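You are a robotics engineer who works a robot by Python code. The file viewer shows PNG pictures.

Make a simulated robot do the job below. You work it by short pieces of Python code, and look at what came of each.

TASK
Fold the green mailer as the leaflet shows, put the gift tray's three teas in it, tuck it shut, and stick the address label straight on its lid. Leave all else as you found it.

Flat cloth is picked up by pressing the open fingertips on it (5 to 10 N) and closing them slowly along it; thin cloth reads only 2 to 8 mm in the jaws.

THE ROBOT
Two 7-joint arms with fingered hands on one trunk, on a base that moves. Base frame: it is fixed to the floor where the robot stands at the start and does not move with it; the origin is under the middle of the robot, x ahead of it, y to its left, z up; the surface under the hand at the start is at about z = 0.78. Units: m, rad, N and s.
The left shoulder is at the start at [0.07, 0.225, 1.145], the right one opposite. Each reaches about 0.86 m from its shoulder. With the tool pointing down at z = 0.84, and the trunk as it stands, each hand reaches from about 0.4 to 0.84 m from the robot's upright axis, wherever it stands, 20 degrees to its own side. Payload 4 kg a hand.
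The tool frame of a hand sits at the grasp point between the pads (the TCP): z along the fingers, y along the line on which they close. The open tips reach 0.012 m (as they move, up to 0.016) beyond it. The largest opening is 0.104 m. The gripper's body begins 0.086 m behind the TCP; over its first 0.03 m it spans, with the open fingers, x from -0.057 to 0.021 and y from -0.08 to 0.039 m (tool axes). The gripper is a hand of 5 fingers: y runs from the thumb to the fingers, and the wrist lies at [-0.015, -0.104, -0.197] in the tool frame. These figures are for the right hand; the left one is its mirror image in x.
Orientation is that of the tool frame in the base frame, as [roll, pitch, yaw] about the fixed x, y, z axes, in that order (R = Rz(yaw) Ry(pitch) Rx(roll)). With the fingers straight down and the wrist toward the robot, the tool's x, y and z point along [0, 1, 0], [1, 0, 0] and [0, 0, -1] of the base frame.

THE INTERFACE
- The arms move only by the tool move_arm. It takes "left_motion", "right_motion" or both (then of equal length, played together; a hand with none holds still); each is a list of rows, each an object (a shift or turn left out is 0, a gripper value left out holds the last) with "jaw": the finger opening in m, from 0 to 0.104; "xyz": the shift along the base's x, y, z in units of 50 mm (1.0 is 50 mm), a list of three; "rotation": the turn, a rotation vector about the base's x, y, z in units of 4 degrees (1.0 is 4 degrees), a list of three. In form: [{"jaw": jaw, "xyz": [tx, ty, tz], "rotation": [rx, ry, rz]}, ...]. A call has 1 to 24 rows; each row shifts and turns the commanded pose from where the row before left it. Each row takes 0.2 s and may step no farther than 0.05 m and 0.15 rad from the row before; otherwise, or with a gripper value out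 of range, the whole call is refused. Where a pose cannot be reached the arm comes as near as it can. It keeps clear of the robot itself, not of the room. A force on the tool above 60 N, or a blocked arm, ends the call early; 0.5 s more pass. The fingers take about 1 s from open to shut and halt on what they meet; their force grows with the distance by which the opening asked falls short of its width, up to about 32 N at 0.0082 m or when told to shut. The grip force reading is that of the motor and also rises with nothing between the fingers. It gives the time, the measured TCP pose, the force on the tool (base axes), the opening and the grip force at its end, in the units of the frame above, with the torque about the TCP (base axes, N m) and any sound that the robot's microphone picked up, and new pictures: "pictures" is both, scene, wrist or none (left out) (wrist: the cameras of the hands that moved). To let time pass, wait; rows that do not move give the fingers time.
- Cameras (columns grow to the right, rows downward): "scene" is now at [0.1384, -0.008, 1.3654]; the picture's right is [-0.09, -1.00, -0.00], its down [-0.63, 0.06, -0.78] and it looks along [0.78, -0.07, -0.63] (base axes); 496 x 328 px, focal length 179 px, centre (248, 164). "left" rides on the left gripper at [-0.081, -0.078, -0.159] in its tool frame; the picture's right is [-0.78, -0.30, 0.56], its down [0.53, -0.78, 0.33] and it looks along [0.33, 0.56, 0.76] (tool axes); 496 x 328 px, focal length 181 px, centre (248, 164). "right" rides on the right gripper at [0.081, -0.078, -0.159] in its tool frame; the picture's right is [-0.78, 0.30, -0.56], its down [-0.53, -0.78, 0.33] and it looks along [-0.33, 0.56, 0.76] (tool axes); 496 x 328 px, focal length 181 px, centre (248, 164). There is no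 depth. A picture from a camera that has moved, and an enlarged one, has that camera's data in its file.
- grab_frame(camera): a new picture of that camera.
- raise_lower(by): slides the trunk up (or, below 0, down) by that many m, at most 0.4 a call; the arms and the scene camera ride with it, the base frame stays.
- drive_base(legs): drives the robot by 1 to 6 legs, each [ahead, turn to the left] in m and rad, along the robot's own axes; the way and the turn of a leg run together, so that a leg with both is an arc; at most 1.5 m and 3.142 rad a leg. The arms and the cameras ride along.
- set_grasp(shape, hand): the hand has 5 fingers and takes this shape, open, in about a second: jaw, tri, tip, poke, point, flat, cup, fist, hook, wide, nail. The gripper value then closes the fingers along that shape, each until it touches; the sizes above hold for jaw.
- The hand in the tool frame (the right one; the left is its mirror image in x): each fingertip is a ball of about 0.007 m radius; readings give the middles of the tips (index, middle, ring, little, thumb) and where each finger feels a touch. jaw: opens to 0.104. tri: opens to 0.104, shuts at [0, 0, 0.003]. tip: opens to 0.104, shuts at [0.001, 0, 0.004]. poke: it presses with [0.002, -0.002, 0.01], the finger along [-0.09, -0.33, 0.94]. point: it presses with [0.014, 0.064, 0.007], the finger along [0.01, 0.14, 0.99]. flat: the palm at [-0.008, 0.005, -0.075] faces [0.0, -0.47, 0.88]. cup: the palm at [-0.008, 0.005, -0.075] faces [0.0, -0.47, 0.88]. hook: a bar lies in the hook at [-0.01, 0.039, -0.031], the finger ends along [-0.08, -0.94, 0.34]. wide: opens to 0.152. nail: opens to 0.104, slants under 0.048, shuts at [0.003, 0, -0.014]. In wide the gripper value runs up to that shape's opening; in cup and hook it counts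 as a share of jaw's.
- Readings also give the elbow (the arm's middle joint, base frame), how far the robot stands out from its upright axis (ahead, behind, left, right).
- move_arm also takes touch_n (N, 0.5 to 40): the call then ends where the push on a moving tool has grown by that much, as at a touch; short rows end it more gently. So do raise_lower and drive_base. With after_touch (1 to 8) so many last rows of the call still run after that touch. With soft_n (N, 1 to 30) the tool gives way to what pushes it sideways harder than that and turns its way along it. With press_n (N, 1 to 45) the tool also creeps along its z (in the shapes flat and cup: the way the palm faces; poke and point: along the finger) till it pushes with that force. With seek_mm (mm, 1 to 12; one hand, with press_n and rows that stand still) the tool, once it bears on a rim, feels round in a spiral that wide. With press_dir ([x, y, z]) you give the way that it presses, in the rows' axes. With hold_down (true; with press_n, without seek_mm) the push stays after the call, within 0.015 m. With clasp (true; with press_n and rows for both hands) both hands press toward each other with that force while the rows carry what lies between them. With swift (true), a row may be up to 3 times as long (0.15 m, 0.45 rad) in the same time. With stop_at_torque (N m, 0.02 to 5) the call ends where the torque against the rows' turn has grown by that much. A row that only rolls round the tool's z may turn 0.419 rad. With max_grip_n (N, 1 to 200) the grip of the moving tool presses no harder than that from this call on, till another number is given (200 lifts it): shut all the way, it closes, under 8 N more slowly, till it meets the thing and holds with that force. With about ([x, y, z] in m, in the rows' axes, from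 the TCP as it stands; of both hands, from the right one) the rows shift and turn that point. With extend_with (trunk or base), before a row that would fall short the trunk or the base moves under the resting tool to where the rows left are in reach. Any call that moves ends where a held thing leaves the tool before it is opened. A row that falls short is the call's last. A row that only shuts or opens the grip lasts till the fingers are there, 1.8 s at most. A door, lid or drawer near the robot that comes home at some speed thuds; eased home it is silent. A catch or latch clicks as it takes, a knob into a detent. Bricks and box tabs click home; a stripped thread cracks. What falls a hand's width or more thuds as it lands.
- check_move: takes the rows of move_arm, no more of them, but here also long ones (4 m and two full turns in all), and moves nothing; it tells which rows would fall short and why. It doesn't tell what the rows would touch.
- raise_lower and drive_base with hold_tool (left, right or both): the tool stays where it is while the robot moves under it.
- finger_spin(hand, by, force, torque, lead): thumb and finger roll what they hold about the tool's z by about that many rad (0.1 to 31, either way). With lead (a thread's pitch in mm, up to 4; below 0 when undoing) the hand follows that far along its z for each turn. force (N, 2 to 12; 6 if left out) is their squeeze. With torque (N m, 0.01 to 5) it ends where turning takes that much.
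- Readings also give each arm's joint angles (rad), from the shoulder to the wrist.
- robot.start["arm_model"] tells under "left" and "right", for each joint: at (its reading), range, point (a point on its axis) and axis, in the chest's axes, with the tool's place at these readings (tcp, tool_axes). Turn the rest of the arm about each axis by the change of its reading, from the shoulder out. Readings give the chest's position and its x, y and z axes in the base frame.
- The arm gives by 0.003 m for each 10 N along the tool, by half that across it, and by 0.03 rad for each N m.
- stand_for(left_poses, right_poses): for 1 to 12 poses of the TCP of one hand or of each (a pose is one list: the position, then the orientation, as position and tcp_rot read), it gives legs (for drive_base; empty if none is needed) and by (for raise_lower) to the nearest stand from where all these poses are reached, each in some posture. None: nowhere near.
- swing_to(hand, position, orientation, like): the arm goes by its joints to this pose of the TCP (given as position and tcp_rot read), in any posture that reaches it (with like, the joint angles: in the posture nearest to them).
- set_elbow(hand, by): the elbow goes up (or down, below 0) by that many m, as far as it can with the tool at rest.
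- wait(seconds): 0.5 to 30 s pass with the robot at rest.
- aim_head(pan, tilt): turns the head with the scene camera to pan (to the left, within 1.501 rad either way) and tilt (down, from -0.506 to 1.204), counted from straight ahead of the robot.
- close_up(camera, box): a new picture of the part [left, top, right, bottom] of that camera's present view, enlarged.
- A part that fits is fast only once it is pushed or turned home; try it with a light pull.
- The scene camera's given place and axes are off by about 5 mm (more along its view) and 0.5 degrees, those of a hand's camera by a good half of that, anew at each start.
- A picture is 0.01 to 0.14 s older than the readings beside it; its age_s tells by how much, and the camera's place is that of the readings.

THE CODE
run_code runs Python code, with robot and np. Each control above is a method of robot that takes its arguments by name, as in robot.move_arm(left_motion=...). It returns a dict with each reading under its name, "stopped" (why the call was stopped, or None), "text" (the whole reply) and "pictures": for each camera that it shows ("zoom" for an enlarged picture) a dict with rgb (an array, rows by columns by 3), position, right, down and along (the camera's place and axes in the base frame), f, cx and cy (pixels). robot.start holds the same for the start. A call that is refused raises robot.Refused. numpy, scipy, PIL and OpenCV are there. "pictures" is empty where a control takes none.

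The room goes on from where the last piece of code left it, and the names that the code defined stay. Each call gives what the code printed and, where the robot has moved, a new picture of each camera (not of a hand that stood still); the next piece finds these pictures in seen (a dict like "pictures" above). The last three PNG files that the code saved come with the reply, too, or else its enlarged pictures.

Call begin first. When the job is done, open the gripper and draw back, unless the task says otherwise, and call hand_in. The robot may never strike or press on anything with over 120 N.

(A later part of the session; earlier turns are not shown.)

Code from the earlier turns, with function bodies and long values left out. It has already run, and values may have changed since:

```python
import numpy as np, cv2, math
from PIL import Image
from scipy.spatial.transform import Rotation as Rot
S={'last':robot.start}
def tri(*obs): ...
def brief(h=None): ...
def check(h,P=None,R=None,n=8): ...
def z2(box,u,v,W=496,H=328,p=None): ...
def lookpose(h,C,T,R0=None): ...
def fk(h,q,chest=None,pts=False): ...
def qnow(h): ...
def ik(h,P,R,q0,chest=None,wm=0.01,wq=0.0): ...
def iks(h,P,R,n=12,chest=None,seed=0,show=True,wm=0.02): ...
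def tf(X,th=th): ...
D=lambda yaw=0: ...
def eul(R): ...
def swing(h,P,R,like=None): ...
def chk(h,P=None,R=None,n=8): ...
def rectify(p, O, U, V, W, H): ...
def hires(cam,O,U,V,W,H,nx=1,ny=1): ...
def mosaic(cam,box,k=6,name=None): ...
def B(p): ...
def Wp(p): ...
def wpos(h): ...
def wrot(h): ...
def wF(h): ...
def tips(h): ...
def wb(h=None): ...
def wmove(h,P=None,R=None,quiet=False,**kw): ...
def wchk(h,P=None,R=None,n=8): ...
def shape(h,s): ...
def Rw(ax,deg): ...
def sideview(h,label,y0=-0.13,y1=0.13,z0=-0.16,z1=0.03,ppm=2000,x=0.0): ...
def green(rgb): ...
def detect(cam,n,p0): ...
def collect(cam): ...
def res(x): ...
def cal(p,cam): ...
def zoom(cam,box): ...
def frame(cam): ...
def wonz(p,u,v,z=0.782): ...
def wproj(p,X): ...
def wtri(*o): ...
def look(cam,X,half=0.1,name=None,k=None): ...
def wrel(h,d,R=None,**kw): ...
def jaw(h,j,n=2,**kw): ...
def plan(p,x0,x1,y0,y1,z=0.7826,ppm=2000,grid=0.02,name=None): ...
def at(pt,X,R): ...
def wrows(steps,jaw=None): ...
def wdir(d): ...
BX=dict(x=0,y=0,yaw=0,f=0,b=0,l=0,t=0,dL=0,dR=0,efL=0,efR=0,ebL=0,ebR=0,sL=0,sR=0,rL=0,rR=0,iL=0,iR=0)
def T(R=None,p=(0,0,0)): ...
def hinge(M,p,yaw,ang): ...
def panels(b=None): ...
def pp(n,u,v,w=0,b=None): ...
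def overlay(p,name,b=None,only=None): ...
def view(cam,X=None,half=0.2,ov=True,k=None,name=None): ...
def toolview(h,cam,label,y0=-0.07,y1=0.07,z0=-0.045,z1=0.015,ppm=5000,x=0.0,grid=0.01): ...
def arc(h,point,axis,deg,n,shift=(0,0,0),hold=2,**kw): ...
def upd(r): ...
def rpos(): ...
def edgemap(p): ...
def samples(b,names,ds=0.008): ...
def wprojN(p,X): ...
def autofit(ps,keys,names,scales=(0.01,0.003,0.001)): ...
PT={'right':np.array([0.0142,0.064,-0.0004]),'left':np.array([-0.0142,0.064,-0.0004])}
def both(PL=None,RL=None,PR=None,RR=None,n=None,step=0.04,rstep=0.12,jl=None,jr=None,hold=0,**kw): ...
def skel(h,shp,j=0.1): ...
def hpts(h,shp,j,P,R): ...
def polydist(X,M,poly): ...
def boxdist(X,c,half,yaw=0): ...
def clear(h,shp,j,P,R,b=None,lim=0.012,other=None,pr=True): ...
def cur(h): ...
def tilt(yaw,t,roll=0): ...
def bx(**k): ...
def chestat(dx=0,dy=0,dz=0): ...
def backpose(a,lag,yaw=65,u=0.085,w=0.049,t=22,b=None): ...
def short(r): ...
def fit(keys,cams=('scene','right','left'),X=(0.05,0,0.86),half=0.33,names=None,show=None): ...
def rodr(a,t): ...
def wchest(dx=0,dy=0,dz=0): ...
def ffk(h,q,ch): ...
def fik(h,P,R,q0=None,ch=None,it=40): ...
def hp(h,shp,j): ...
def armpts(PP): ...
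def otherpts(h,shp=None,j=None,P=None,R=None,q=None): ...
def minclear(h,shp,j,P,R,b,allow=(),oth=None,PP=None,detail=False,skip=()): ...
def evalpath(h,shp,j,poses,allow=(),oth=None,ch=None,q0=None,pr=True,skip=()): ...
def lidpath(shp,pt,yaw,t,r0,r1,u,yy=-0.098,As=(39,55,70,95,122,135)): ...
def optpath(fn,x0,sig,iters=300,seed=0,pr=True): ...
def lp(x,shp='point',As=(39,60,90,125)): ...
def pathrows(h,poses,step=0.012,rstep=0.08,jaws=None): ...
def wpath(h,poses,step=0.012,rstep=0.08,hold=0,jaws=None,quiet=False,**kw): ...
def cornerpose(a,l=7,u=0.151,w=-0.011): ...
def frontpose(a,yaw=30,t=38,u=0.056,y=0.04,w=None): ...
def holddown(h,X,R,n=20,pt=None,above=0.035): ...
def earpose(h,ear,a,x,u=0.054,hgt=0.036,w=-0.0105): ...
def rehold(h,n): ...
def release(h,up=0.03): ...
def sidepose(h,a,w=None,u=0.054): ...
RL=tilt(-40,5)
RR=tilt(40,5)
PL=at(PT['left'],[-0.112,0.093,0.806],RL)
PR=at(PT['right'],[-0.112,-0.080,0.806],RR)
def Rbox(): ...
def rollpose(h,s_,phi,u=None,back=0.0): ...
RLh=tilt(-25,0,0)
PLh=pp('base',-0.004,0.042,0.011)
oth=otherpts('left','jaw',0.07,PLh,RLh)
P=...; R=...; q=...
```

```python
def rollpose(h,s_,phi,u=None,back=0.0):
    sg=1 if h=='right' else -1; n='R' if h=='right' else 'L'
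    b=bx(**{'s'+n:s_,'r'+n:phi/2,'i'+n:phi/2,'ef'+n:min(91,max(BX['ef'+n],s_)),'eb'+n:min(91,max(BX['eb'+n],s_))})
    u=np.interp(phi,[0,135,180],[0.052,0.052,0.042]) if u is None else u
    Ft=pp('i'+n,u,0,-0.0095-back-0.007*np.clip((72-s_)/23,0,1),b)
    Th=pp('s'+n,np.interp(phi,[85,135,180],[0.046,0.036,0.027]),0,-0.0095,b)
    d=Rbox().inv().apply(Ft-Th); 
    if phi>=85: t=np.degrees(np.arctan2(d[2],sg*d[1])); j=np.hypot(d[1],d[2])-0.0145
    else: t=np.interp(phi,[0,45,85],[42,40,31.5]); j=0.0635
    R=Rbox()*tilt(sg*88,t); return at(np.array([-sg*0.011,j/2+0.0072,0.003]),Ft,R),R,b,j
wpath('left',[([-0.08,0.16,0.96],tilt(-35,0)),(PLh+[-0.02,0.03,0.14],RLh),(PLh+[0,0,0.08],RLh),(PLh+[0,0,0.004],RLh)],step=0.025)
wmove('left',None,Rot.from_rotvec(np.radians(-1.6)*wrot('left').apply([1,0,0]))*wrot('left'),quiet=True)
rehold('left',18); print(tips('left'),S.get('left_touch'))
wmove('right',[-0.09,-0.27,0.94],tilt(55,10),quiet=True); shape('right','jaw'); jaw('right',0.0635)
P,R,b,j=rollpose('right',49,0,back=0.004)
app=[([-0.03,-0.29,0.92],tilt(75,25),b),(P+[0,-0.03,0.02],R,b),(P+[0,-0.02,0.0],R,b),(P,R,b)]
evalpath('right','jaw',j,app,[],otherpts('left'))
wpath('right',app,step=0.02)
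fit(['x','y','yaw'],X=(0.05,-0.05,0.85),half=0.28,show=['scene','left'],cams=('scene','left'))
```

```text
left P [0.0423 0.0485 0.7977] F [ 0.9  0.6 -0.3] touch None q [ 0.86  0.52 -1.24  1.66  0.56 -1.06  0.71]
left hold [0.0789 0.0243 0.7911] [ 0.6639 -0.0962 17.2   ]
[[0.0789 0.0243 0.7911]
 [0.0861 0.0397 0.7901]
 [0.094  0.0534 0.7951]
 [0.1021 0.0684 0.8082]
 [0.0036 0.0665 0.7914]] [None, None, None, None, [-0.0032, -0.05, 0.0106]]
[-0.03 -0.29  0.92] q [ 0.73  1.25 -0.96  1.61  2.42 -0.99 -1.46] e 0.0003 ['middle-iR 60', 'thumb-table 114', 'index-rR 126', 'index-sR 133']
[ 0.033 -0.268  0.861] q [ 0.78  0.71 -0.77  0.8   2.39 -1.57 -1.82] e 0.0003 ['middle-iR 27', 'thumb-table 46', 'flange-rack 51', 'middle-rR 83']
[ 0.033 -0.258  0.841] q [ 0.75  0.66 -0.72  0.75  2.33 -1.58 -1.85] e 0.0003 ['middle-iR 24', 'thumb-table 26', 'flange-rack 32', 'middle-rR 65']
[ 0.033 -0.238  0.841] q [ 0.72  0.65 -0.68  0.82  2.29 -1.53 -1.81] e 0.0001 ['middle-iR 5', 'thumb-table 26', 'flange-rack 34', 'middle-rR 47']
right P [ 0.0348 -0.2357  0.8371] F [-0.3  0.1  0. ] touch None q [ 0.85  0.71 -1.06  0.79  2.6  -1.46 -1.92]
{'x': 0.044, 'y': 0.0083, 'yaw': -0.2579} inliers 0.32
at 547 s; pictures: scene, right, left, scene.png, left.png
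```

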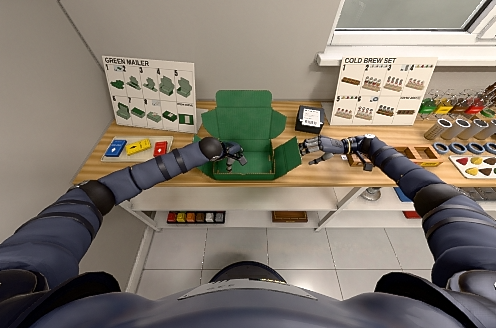

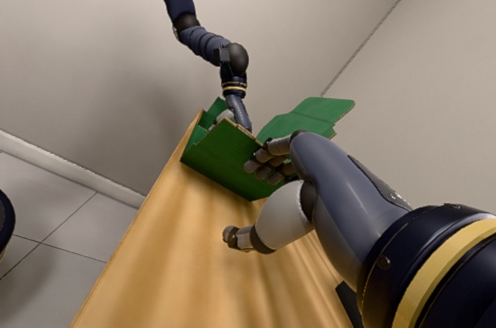

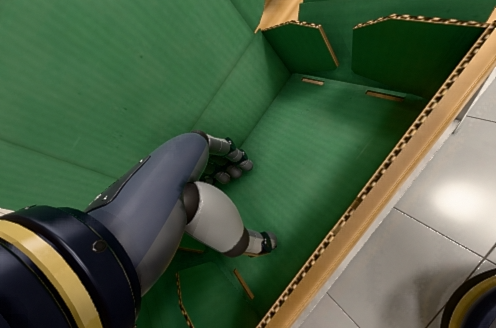

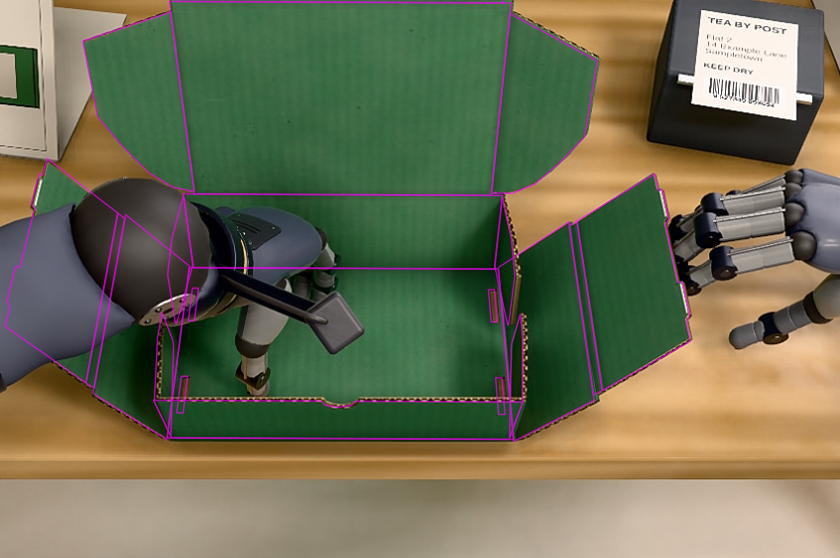

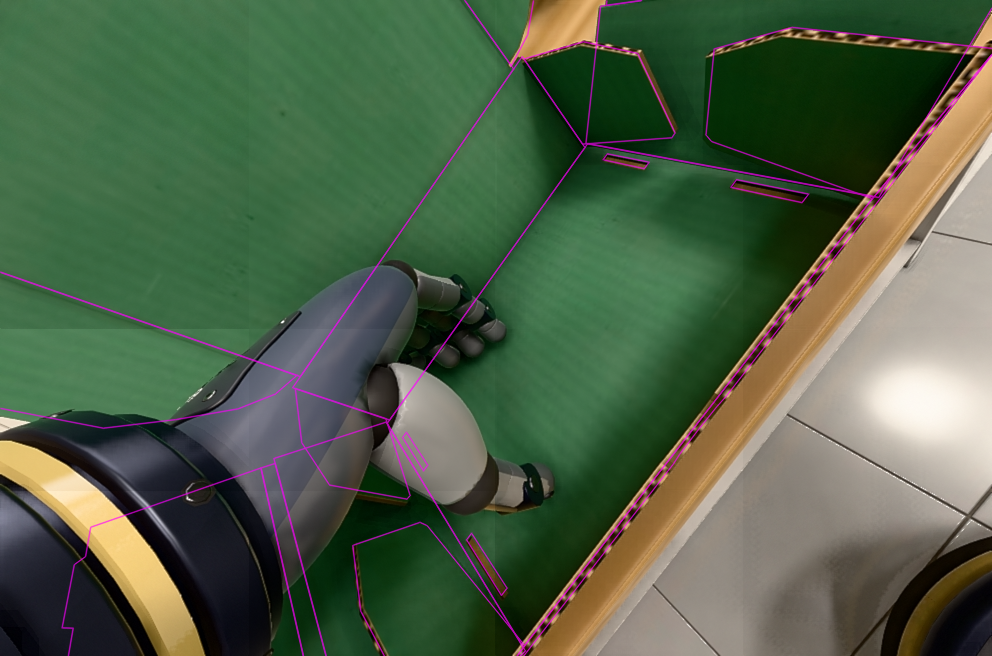

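```python
ax=wrot('left').apply([1,0,0])
r=arc('left',tips('left')[4],ax,1.6,3,hold=0); rehold('left',20); print(tips('left')[:,2],S.get('left_touch'))
def roll(h,seq,step=0.005,hold=3,**kw):
    ps=[rollpose(h,*a) for a in seq]
    r=wpath(h,ps,step=step,rstep=0.05,hold=hold,jaws=[max(0.0,p[3]) for p in ps],**kw); print('   gap',S[h+'_finger_gap'],'grip',S[h+'_grasp_force'],short(r)); BX.update(ps[-1][2]); return r
roll('right',[(49,0),(60,0),(70,0),(80,0),(88,5)],step=0.007)
fit([],X=(0.05,-0.1,0.85),half=0.16,cams=('scene',)); Image.open('scene.png').save('r0.png')
roll('right',[(91,15),(91,30),(91,45)])
fit([],X=(0.05,-0.1,0.85),half=0.16,cams=('scene','right'))
```

```text
left hold [0.0792 0.0258 0.7919] [-4.3581  2.9811 20.7   ]
[0.7919 0.7917 0.7963 0.8094 0.7918] [None, [0.0081, 0.0416, 0.0115], None, None, [-0.0043, -0.0483, 0.011]]
right P [ 0.0307 -0.1481  0.8848] F [ 0.1  0.7 -0.2] touch [[0.0102, 0.0404, 0.0118], None, None, None, None] q [ 0.77  0.71 -0.9   1.18  2.43 -1.21 -1.66]
   gap 0.0633 grip 0.1 []
right P [ 0.0326 -0.1053  0.8784] F [ 0.5 -1.3  1. ] touch [[0.0098, 0.0411, 0.0115], None, None, None, None] q [ 0.79  0.66 -0.96  1.23  2.38 -1.09 -1.6 ]
   gap 0.0628 grip 0.1 []
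at 557 s; pictures: scene, right, r0.png, scene.png, right.png
```

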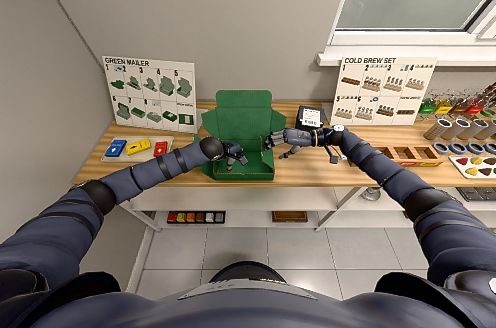

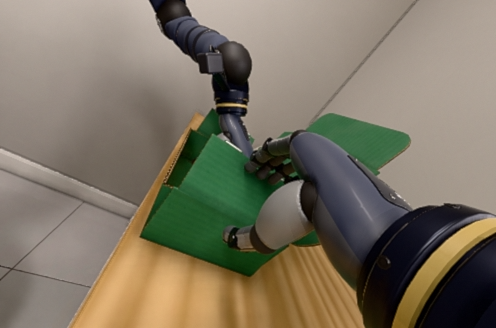

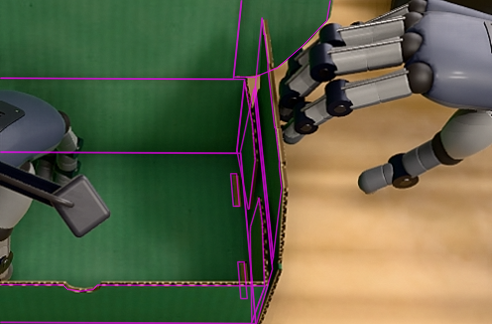

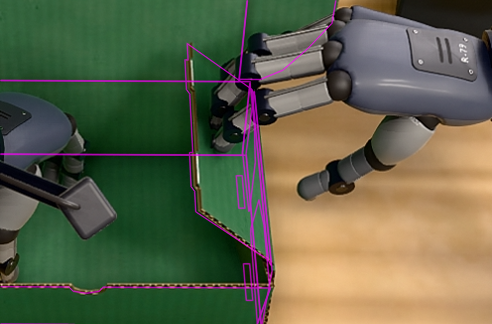

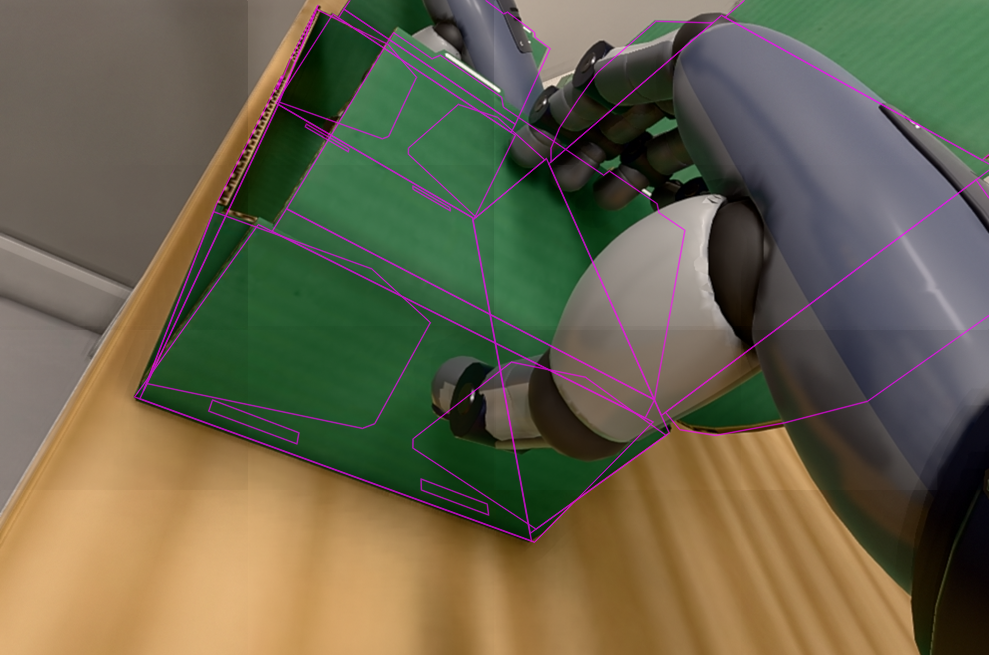

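```python
roll('right',[(91,58),(91,70),(91,85),(91,95)],max_grip_n=14)
fit([],X=(0.05,-0.08,0.83),half=0.16,cams=('left',)); Image.open('left.png').save('r0.png')
roll('right',[(91,105),(91,113),(91,122),(91,130)])
fit([],X=(0.05,-0.08,0.83),half=0.16,cams=('left','scene'))
```

```text
right P [ 0.0313 -0.0843  0.8462] F [ 0.1 -1.5  3.3] touch [None, [-0.0096, 0.0368, 0.012], None, None, None] q [ 0.88  0.64 -1.11  1.3   2.13 -0.97 -1.41]
   gap 0.0606 grip 0.0 []
right P [ 0.0328 -0.0848  0.8249] F [-1.4  1.2  5.3] touch [[0.0068, 0.0262, 0.008], [-0.0147, 0.0322, 0.0125], [-0.0289, 0.0265, 0.007], None, [0.0006, -0.024, 0.0028]] q [ 1.07  0.6  -1.35  1.35  1.84 -0.94 -1.06]
   gap 0.0486 grip 2.9 []
at 563 s; pictures: scene, right, r0.png, left.png, scene.png
```

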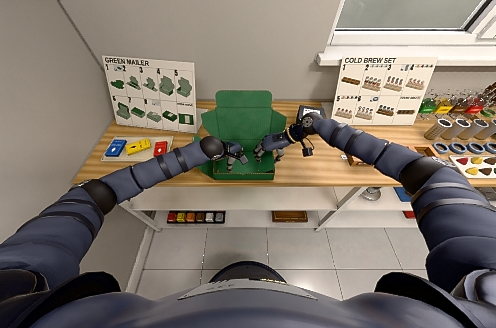

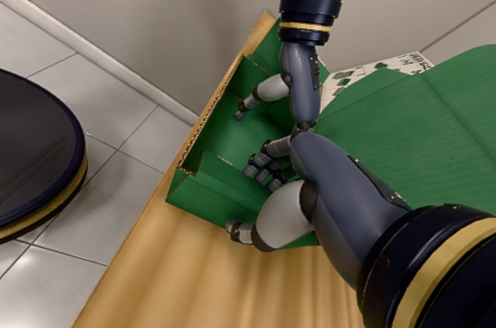

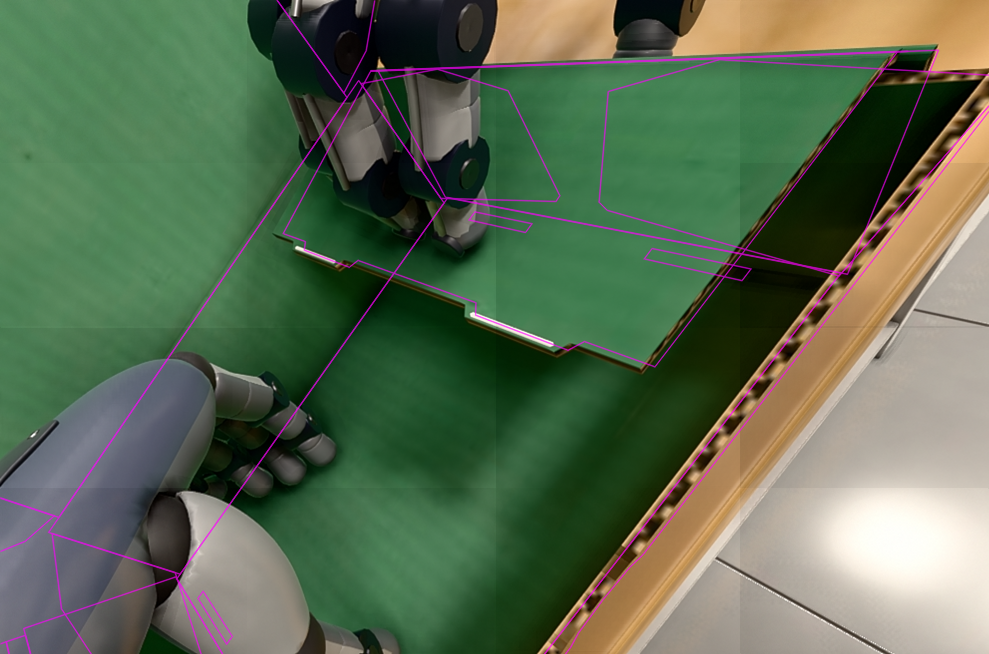

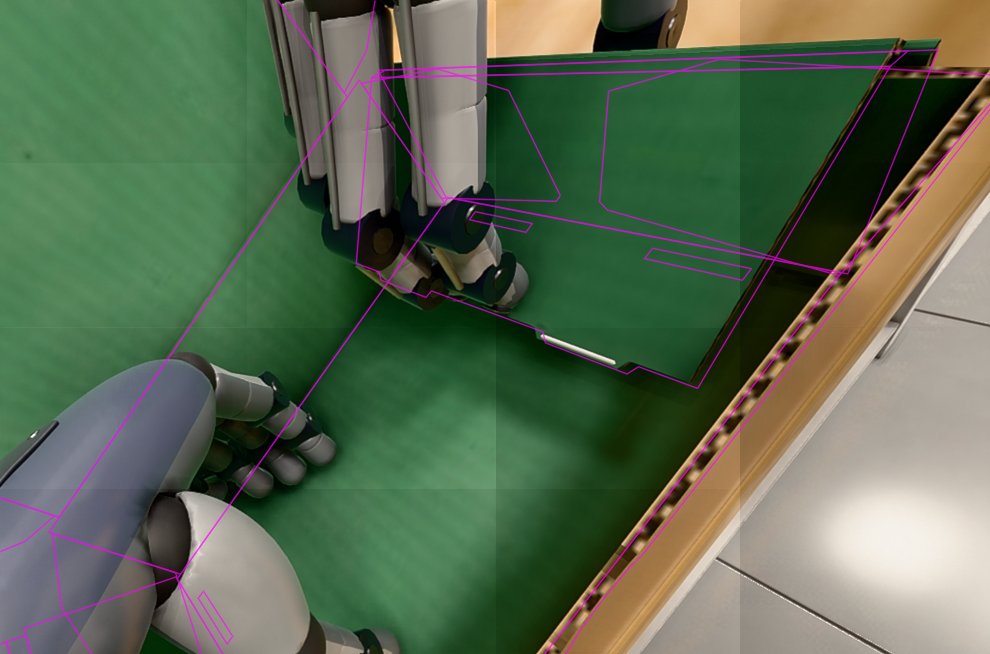

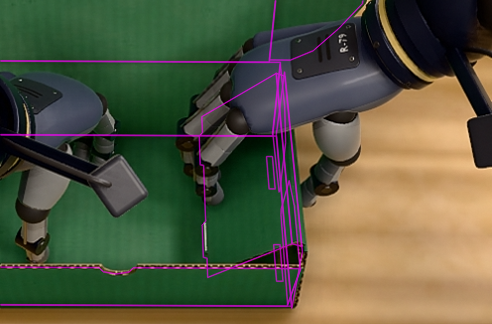

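```python
X=pp('rR',0.003,-0.0715)
print(X)
for c in ('left','right','scene'): view(c,X,0.05,k=8)
```

```text
[-0.028  -0.1035  0.8512]
at 563 s; pictures: left.png, right.png, scene.png
```

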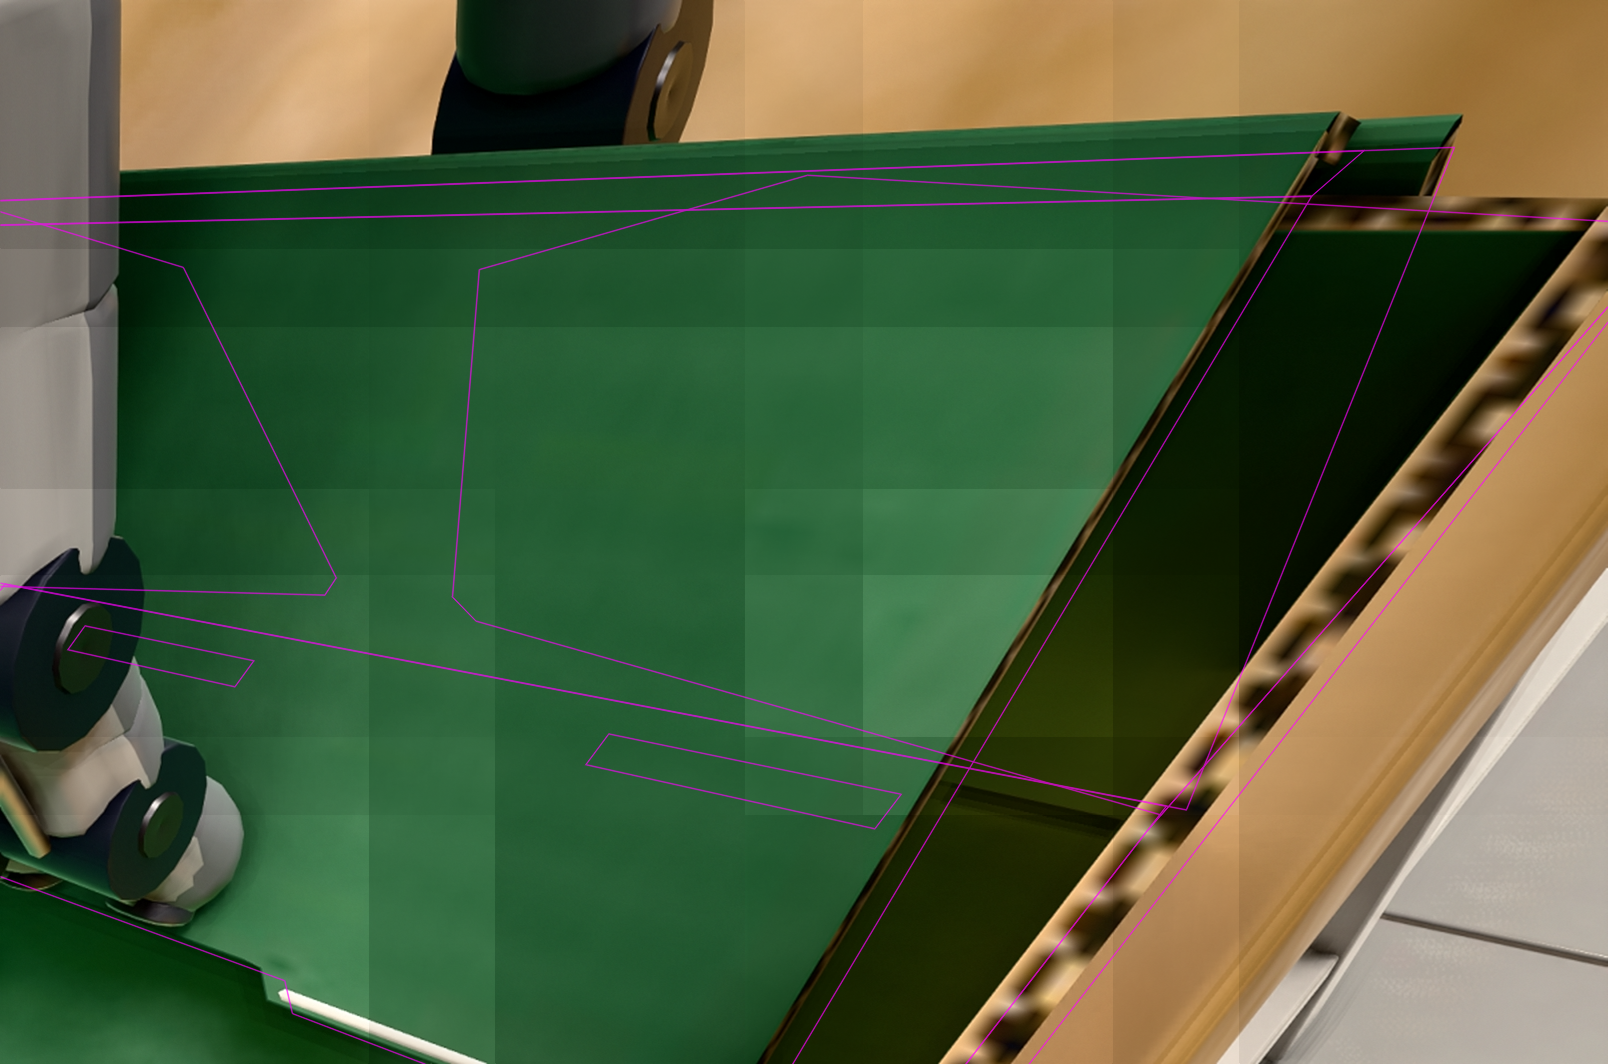

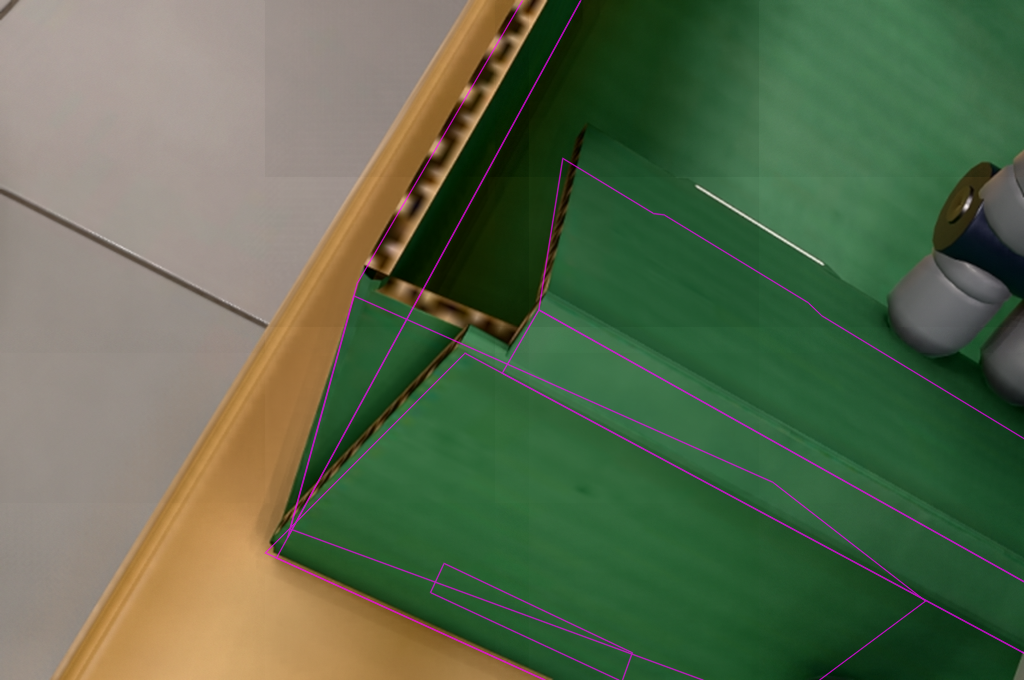

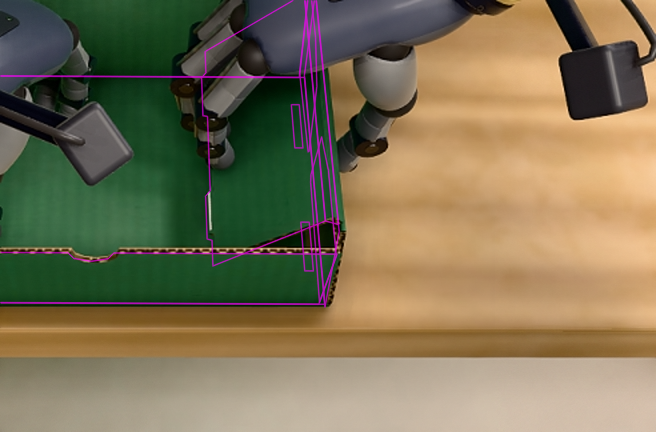

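```python
roll('right',[(91,138),(91,146),(91,154)],step=0.004)
roll('right',[(91,161),(91,168)],step=0.003)
fit([],X=(0.05,-0.08,0.81),half=0.13,cams=('left','right'))
```

```text
right P [ 0.0319 -0.0894  0.8251] F [ 0.7  6.  15.7] touch [[0.0062, 0.0277, 0.0073], [-0.0149, 0.0331, 0.0105], [-0.0309, 0.0293, 0.0077], None, [-0.0001, -0.0205, 0.0015]] q [ 1.14  0.57 -1.43  1.37  1.72 -0.98 -0.91]
   gap 0.0468 grip 5.1 []
right P [ 0.0314 -0.0905  0.8222] F [-0.4 12.5 29.5] touch [[0.007, 0.0318, 0.0086], [-0.015, 0.0349, 0.0115], [-0.03, 0.0307, 0.0071], None, None] q [ 1.16  0.56 -1.46  1.36  1.71 -0.98 -0.91]
   gap 0.0487 grip 5.4 []
at 566 s; pictures: scene, right, left.png, right.png
```

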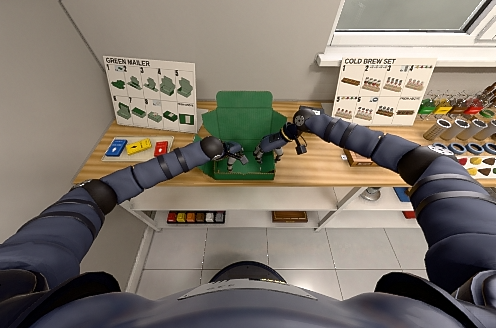

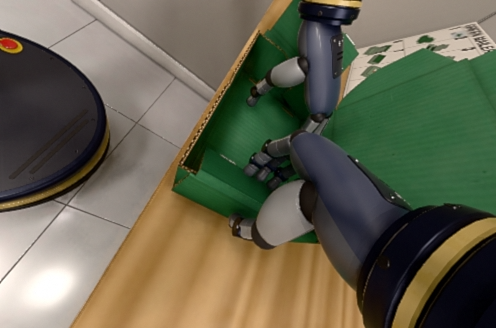

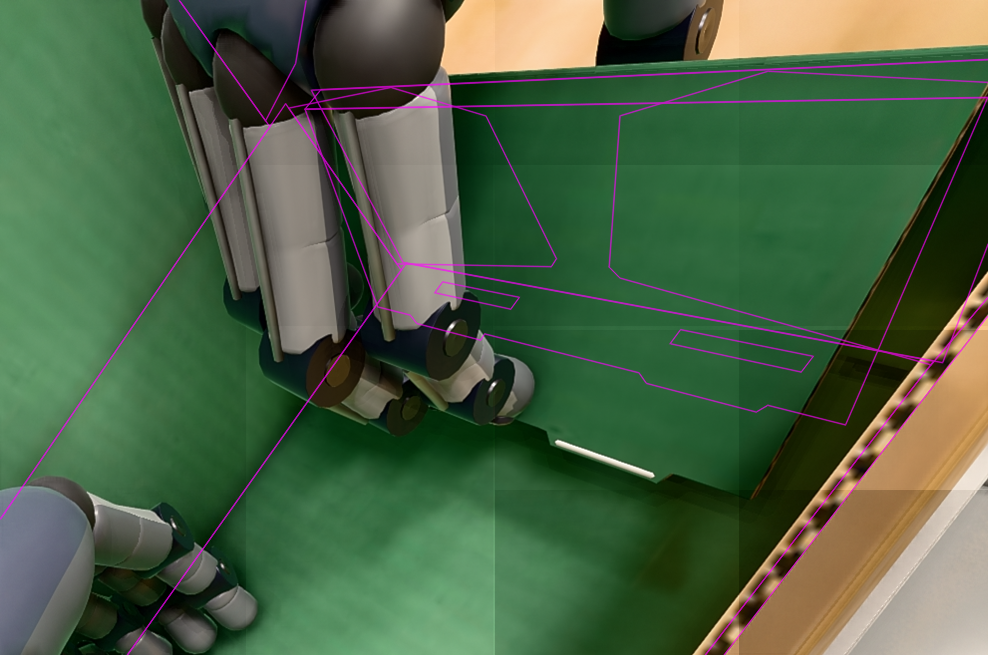

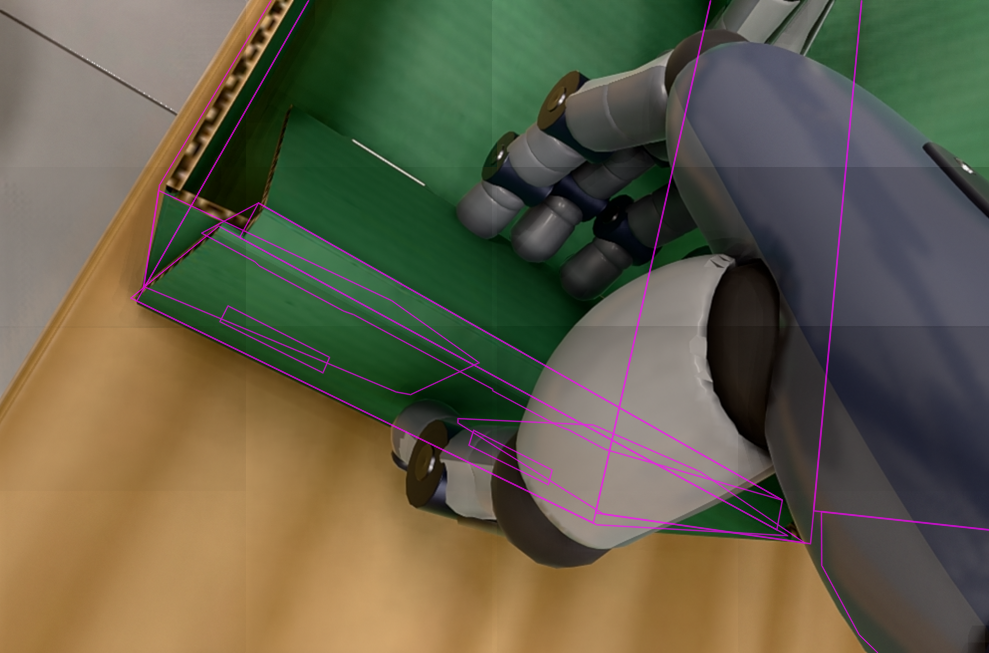

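```python
roll('right',[(91,158),(91,146),(91,134),(91,126)],step=0.004)
BX.update(rR=63,iR=63)
fit(['f','b','l'],X=(0.05,-0.06,0.85),half=0.2,cams=('scene','left','right'))
```

```text
right P [ 0.0327 -0.0918  0.8156] F [2.3 9.6 9.1] touch [[0.006, 0.0299, 0.0072], [-0.0121, 0.0311, 0.008], [-0.0275, 0.028, 0.0041], None, None] q [ 1.06  0.6  -1.35  1.31  1.87 -0.96 -1.1 ]
   gap 0.0507 grip 0.0 []
{'f': 81.2019, 'b': 83.2543, 'l': -2.7458} inliers 0.22
at 569 s; pictures: scene, right, scene.png, left.png, right.png
```

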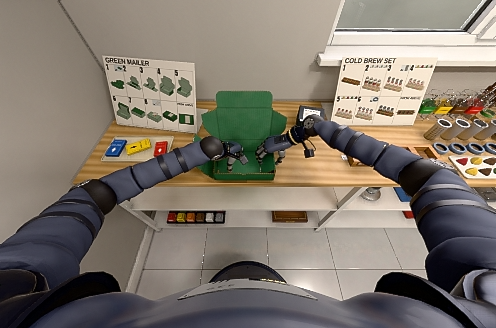

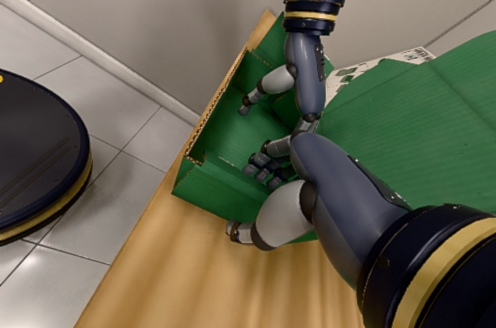

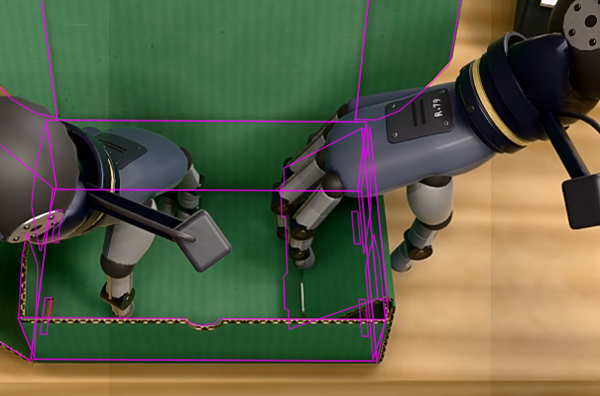

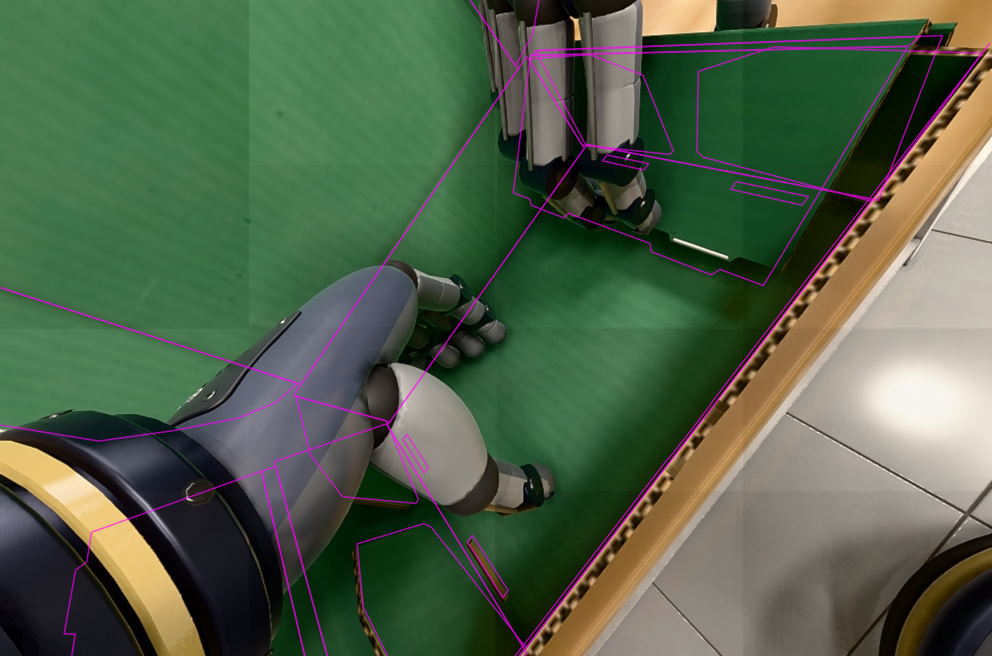

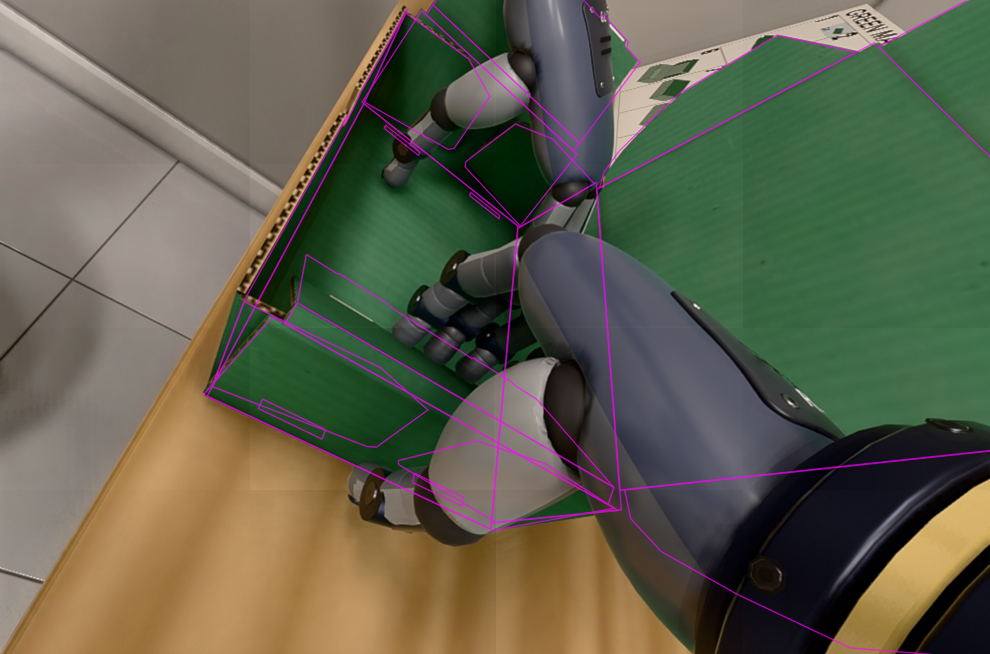

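```python
def bright(name,g=0.6):
    im=np.array(Image.open(name)); Image.fromarray(np.uint8(255*(im/255.)**g)).save(name)
X=pp('sR',0.068,-0.0715)+[0,-0.005,0]
def closeat(cam,X,k=6,name=None):
    p0=frame(cam); c=wproj(p0,X); w,h_=496/k,328/k
    l=np.clip(c[0]-w/2,0,496-w);t=np.clip(c[1]-h_/2,0,328-h_); z=zoom(cam,[l,t,l+w,t+h_])
    z=dict(z); z['rgb']=cv2.resize(z['rgb'],None,fx=2,fy=2,interpolation=cv2.INTER_CUBIC); z['f']*=2;z['cx']*=2;z['cy']*=2
    Image.fromarray(np.uint8(255*(z['rgb']/255.)**0.65)).save(name or cam+'.png'); return z
cl=closeat('left',X); cr=closeat('right',X); cs=closeat('scene',X+[0.03,0,0],k=6)
print(Wp(cl['position']),Wp(cr['position']))
```

```text
[-0.0586  0.0109  0.9538] [-0.0501 -0.1827  0.967 ]
at 569 s; pictures: left.png, right.png, scene.png
```

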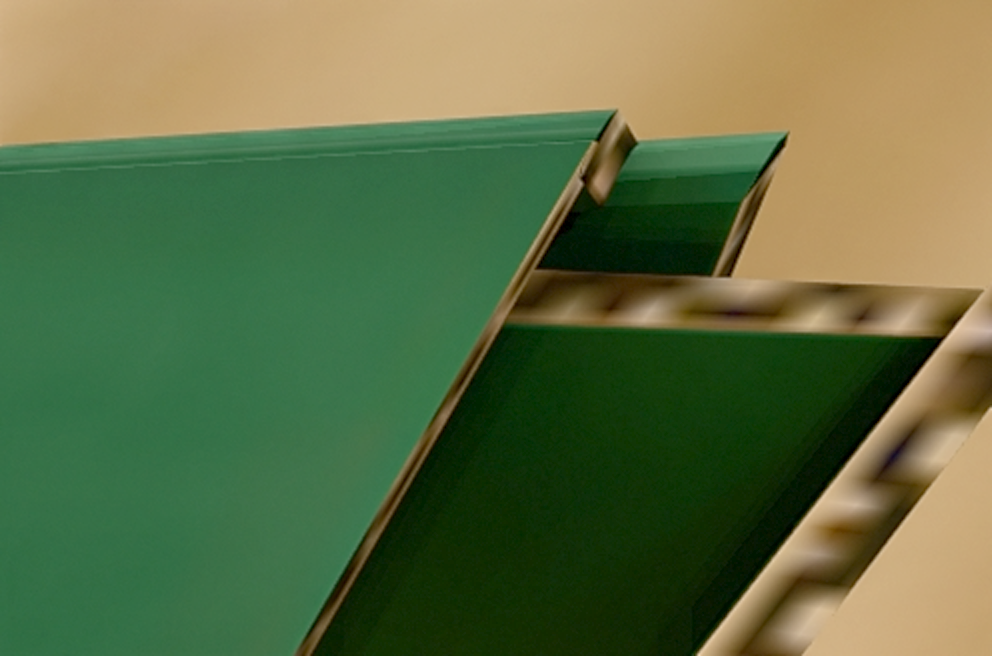

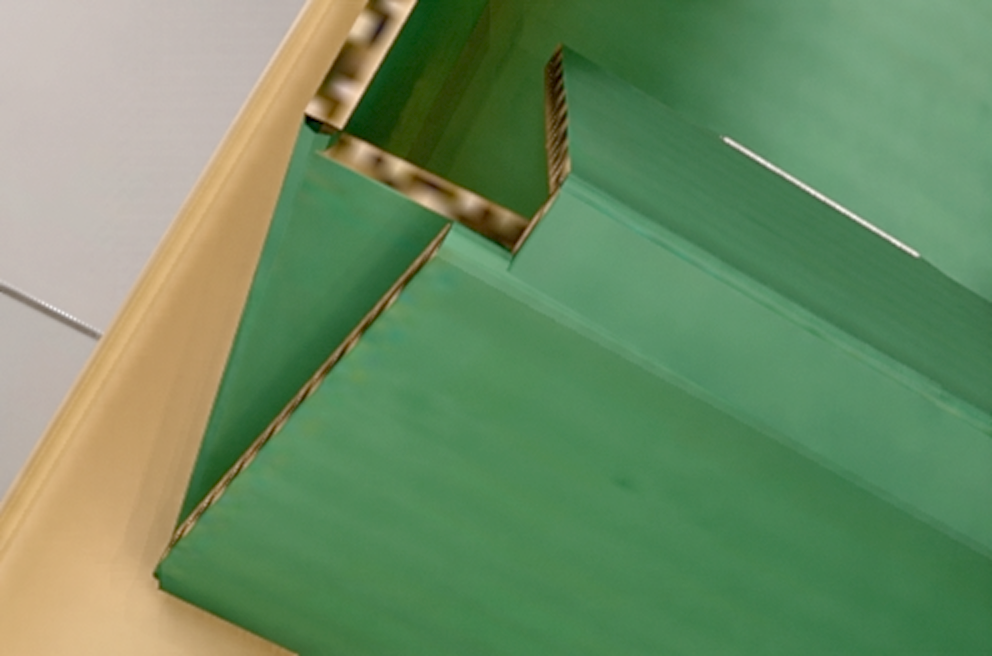

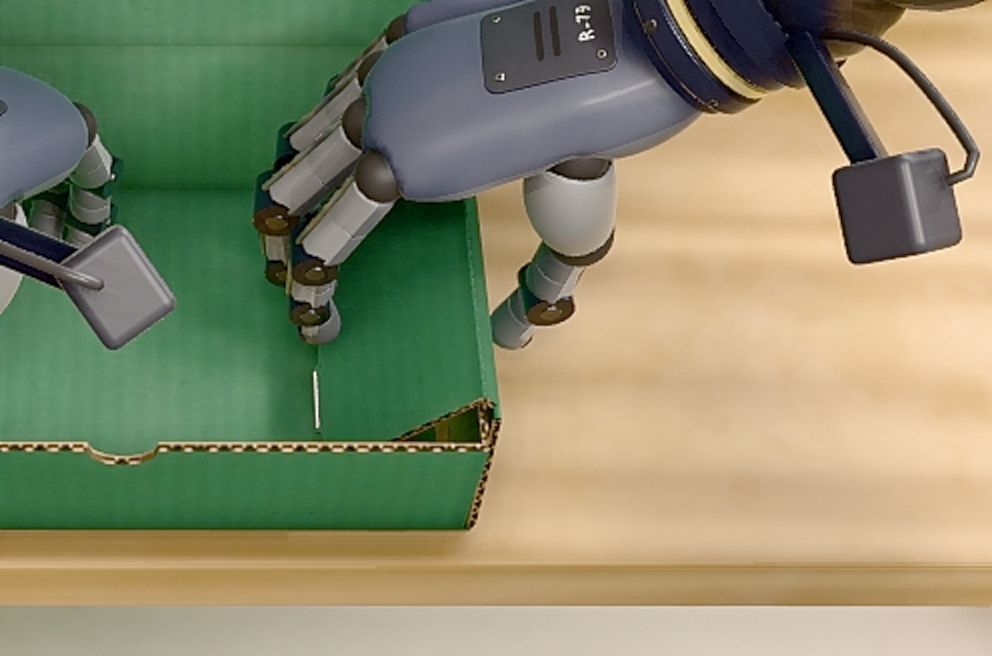

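```python
upd(robot.move_arm(right_motion=wrows([[0,0.0025,0.003]]*3+[[0,0,0]]*2))); wb('right')
roll('right',[(91,115),(91,100),(91,85),(91,70),(91,55),(91,40)],step=0.005)
fit([],X=(0.05,-0.09,0.84),half=0.12,cams=('left',)); Image.open('left.png').save('r0.png')
R=wrot('right'); P=wpos('right')
wpath('right',[(P+[0,-0.02,0.012],R),(P+[0,-0.05,0.022],R),(P+[0,-0.09,0.03],R),(P+[-0.03,-0.13,0.05],tilt(80,25))],step=0.01)
BX.update(sR=58,rR=15,iR=50)
fit(['sR','rR','iR','f','b','l'],X=(0.05,-0.1,0.84),half=0.17,cams=('scene','right','left'),show=['left','scene'])
Image.open('r0.png').save('r1.png')
```

```text
right Wp [ 0.0312 -0.0876  0.8174] y [0.04 0.99 0.09] z [-0.02  0.1  -1.  ] F [ 1.6  5.1 -1.7] gap 0.0486 g 0.0 jaw q [ 1.07  0.59 -1.36  1.33  1.84 -0.96 -1.06]
t 570.8 stopped: None ['left_touch: [[-0.0106, 0.0446, 0.0111], [0.0095, 0.04, 0.0109], -, -, [-0.004, -0.0493, 0.0117]]', 'right_touch: [[0.0061, 0.0258, 0.0068], [-0.014, 0.0287, 0.0094], -, -, -]']
right P [ 0.0322 -0.1104  0.8787] F [-0.2 -0.9 -0.6] touch None q [ 0.79  0.67 -0.96  1.23  2.39 -1.1  -1.61]
   gap 0.0655 grip 0.0 []
right P [ 0.0013 -0.2403  0.9297] F [-0.4  1.1  0.1] touch None q [ 0.85  1.08 -0.97  1.54  2.3  -1.05 -1.36]
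{'sR': 68.8923, 'rR': -124.6979, 'iR': 158.3011, 'f': 80.7631, 'b': 81.2892, 'l': 2.3788} inliers 0.19
at 580 s; pictures: scene, right, left.png, scene.png, r1.png
```

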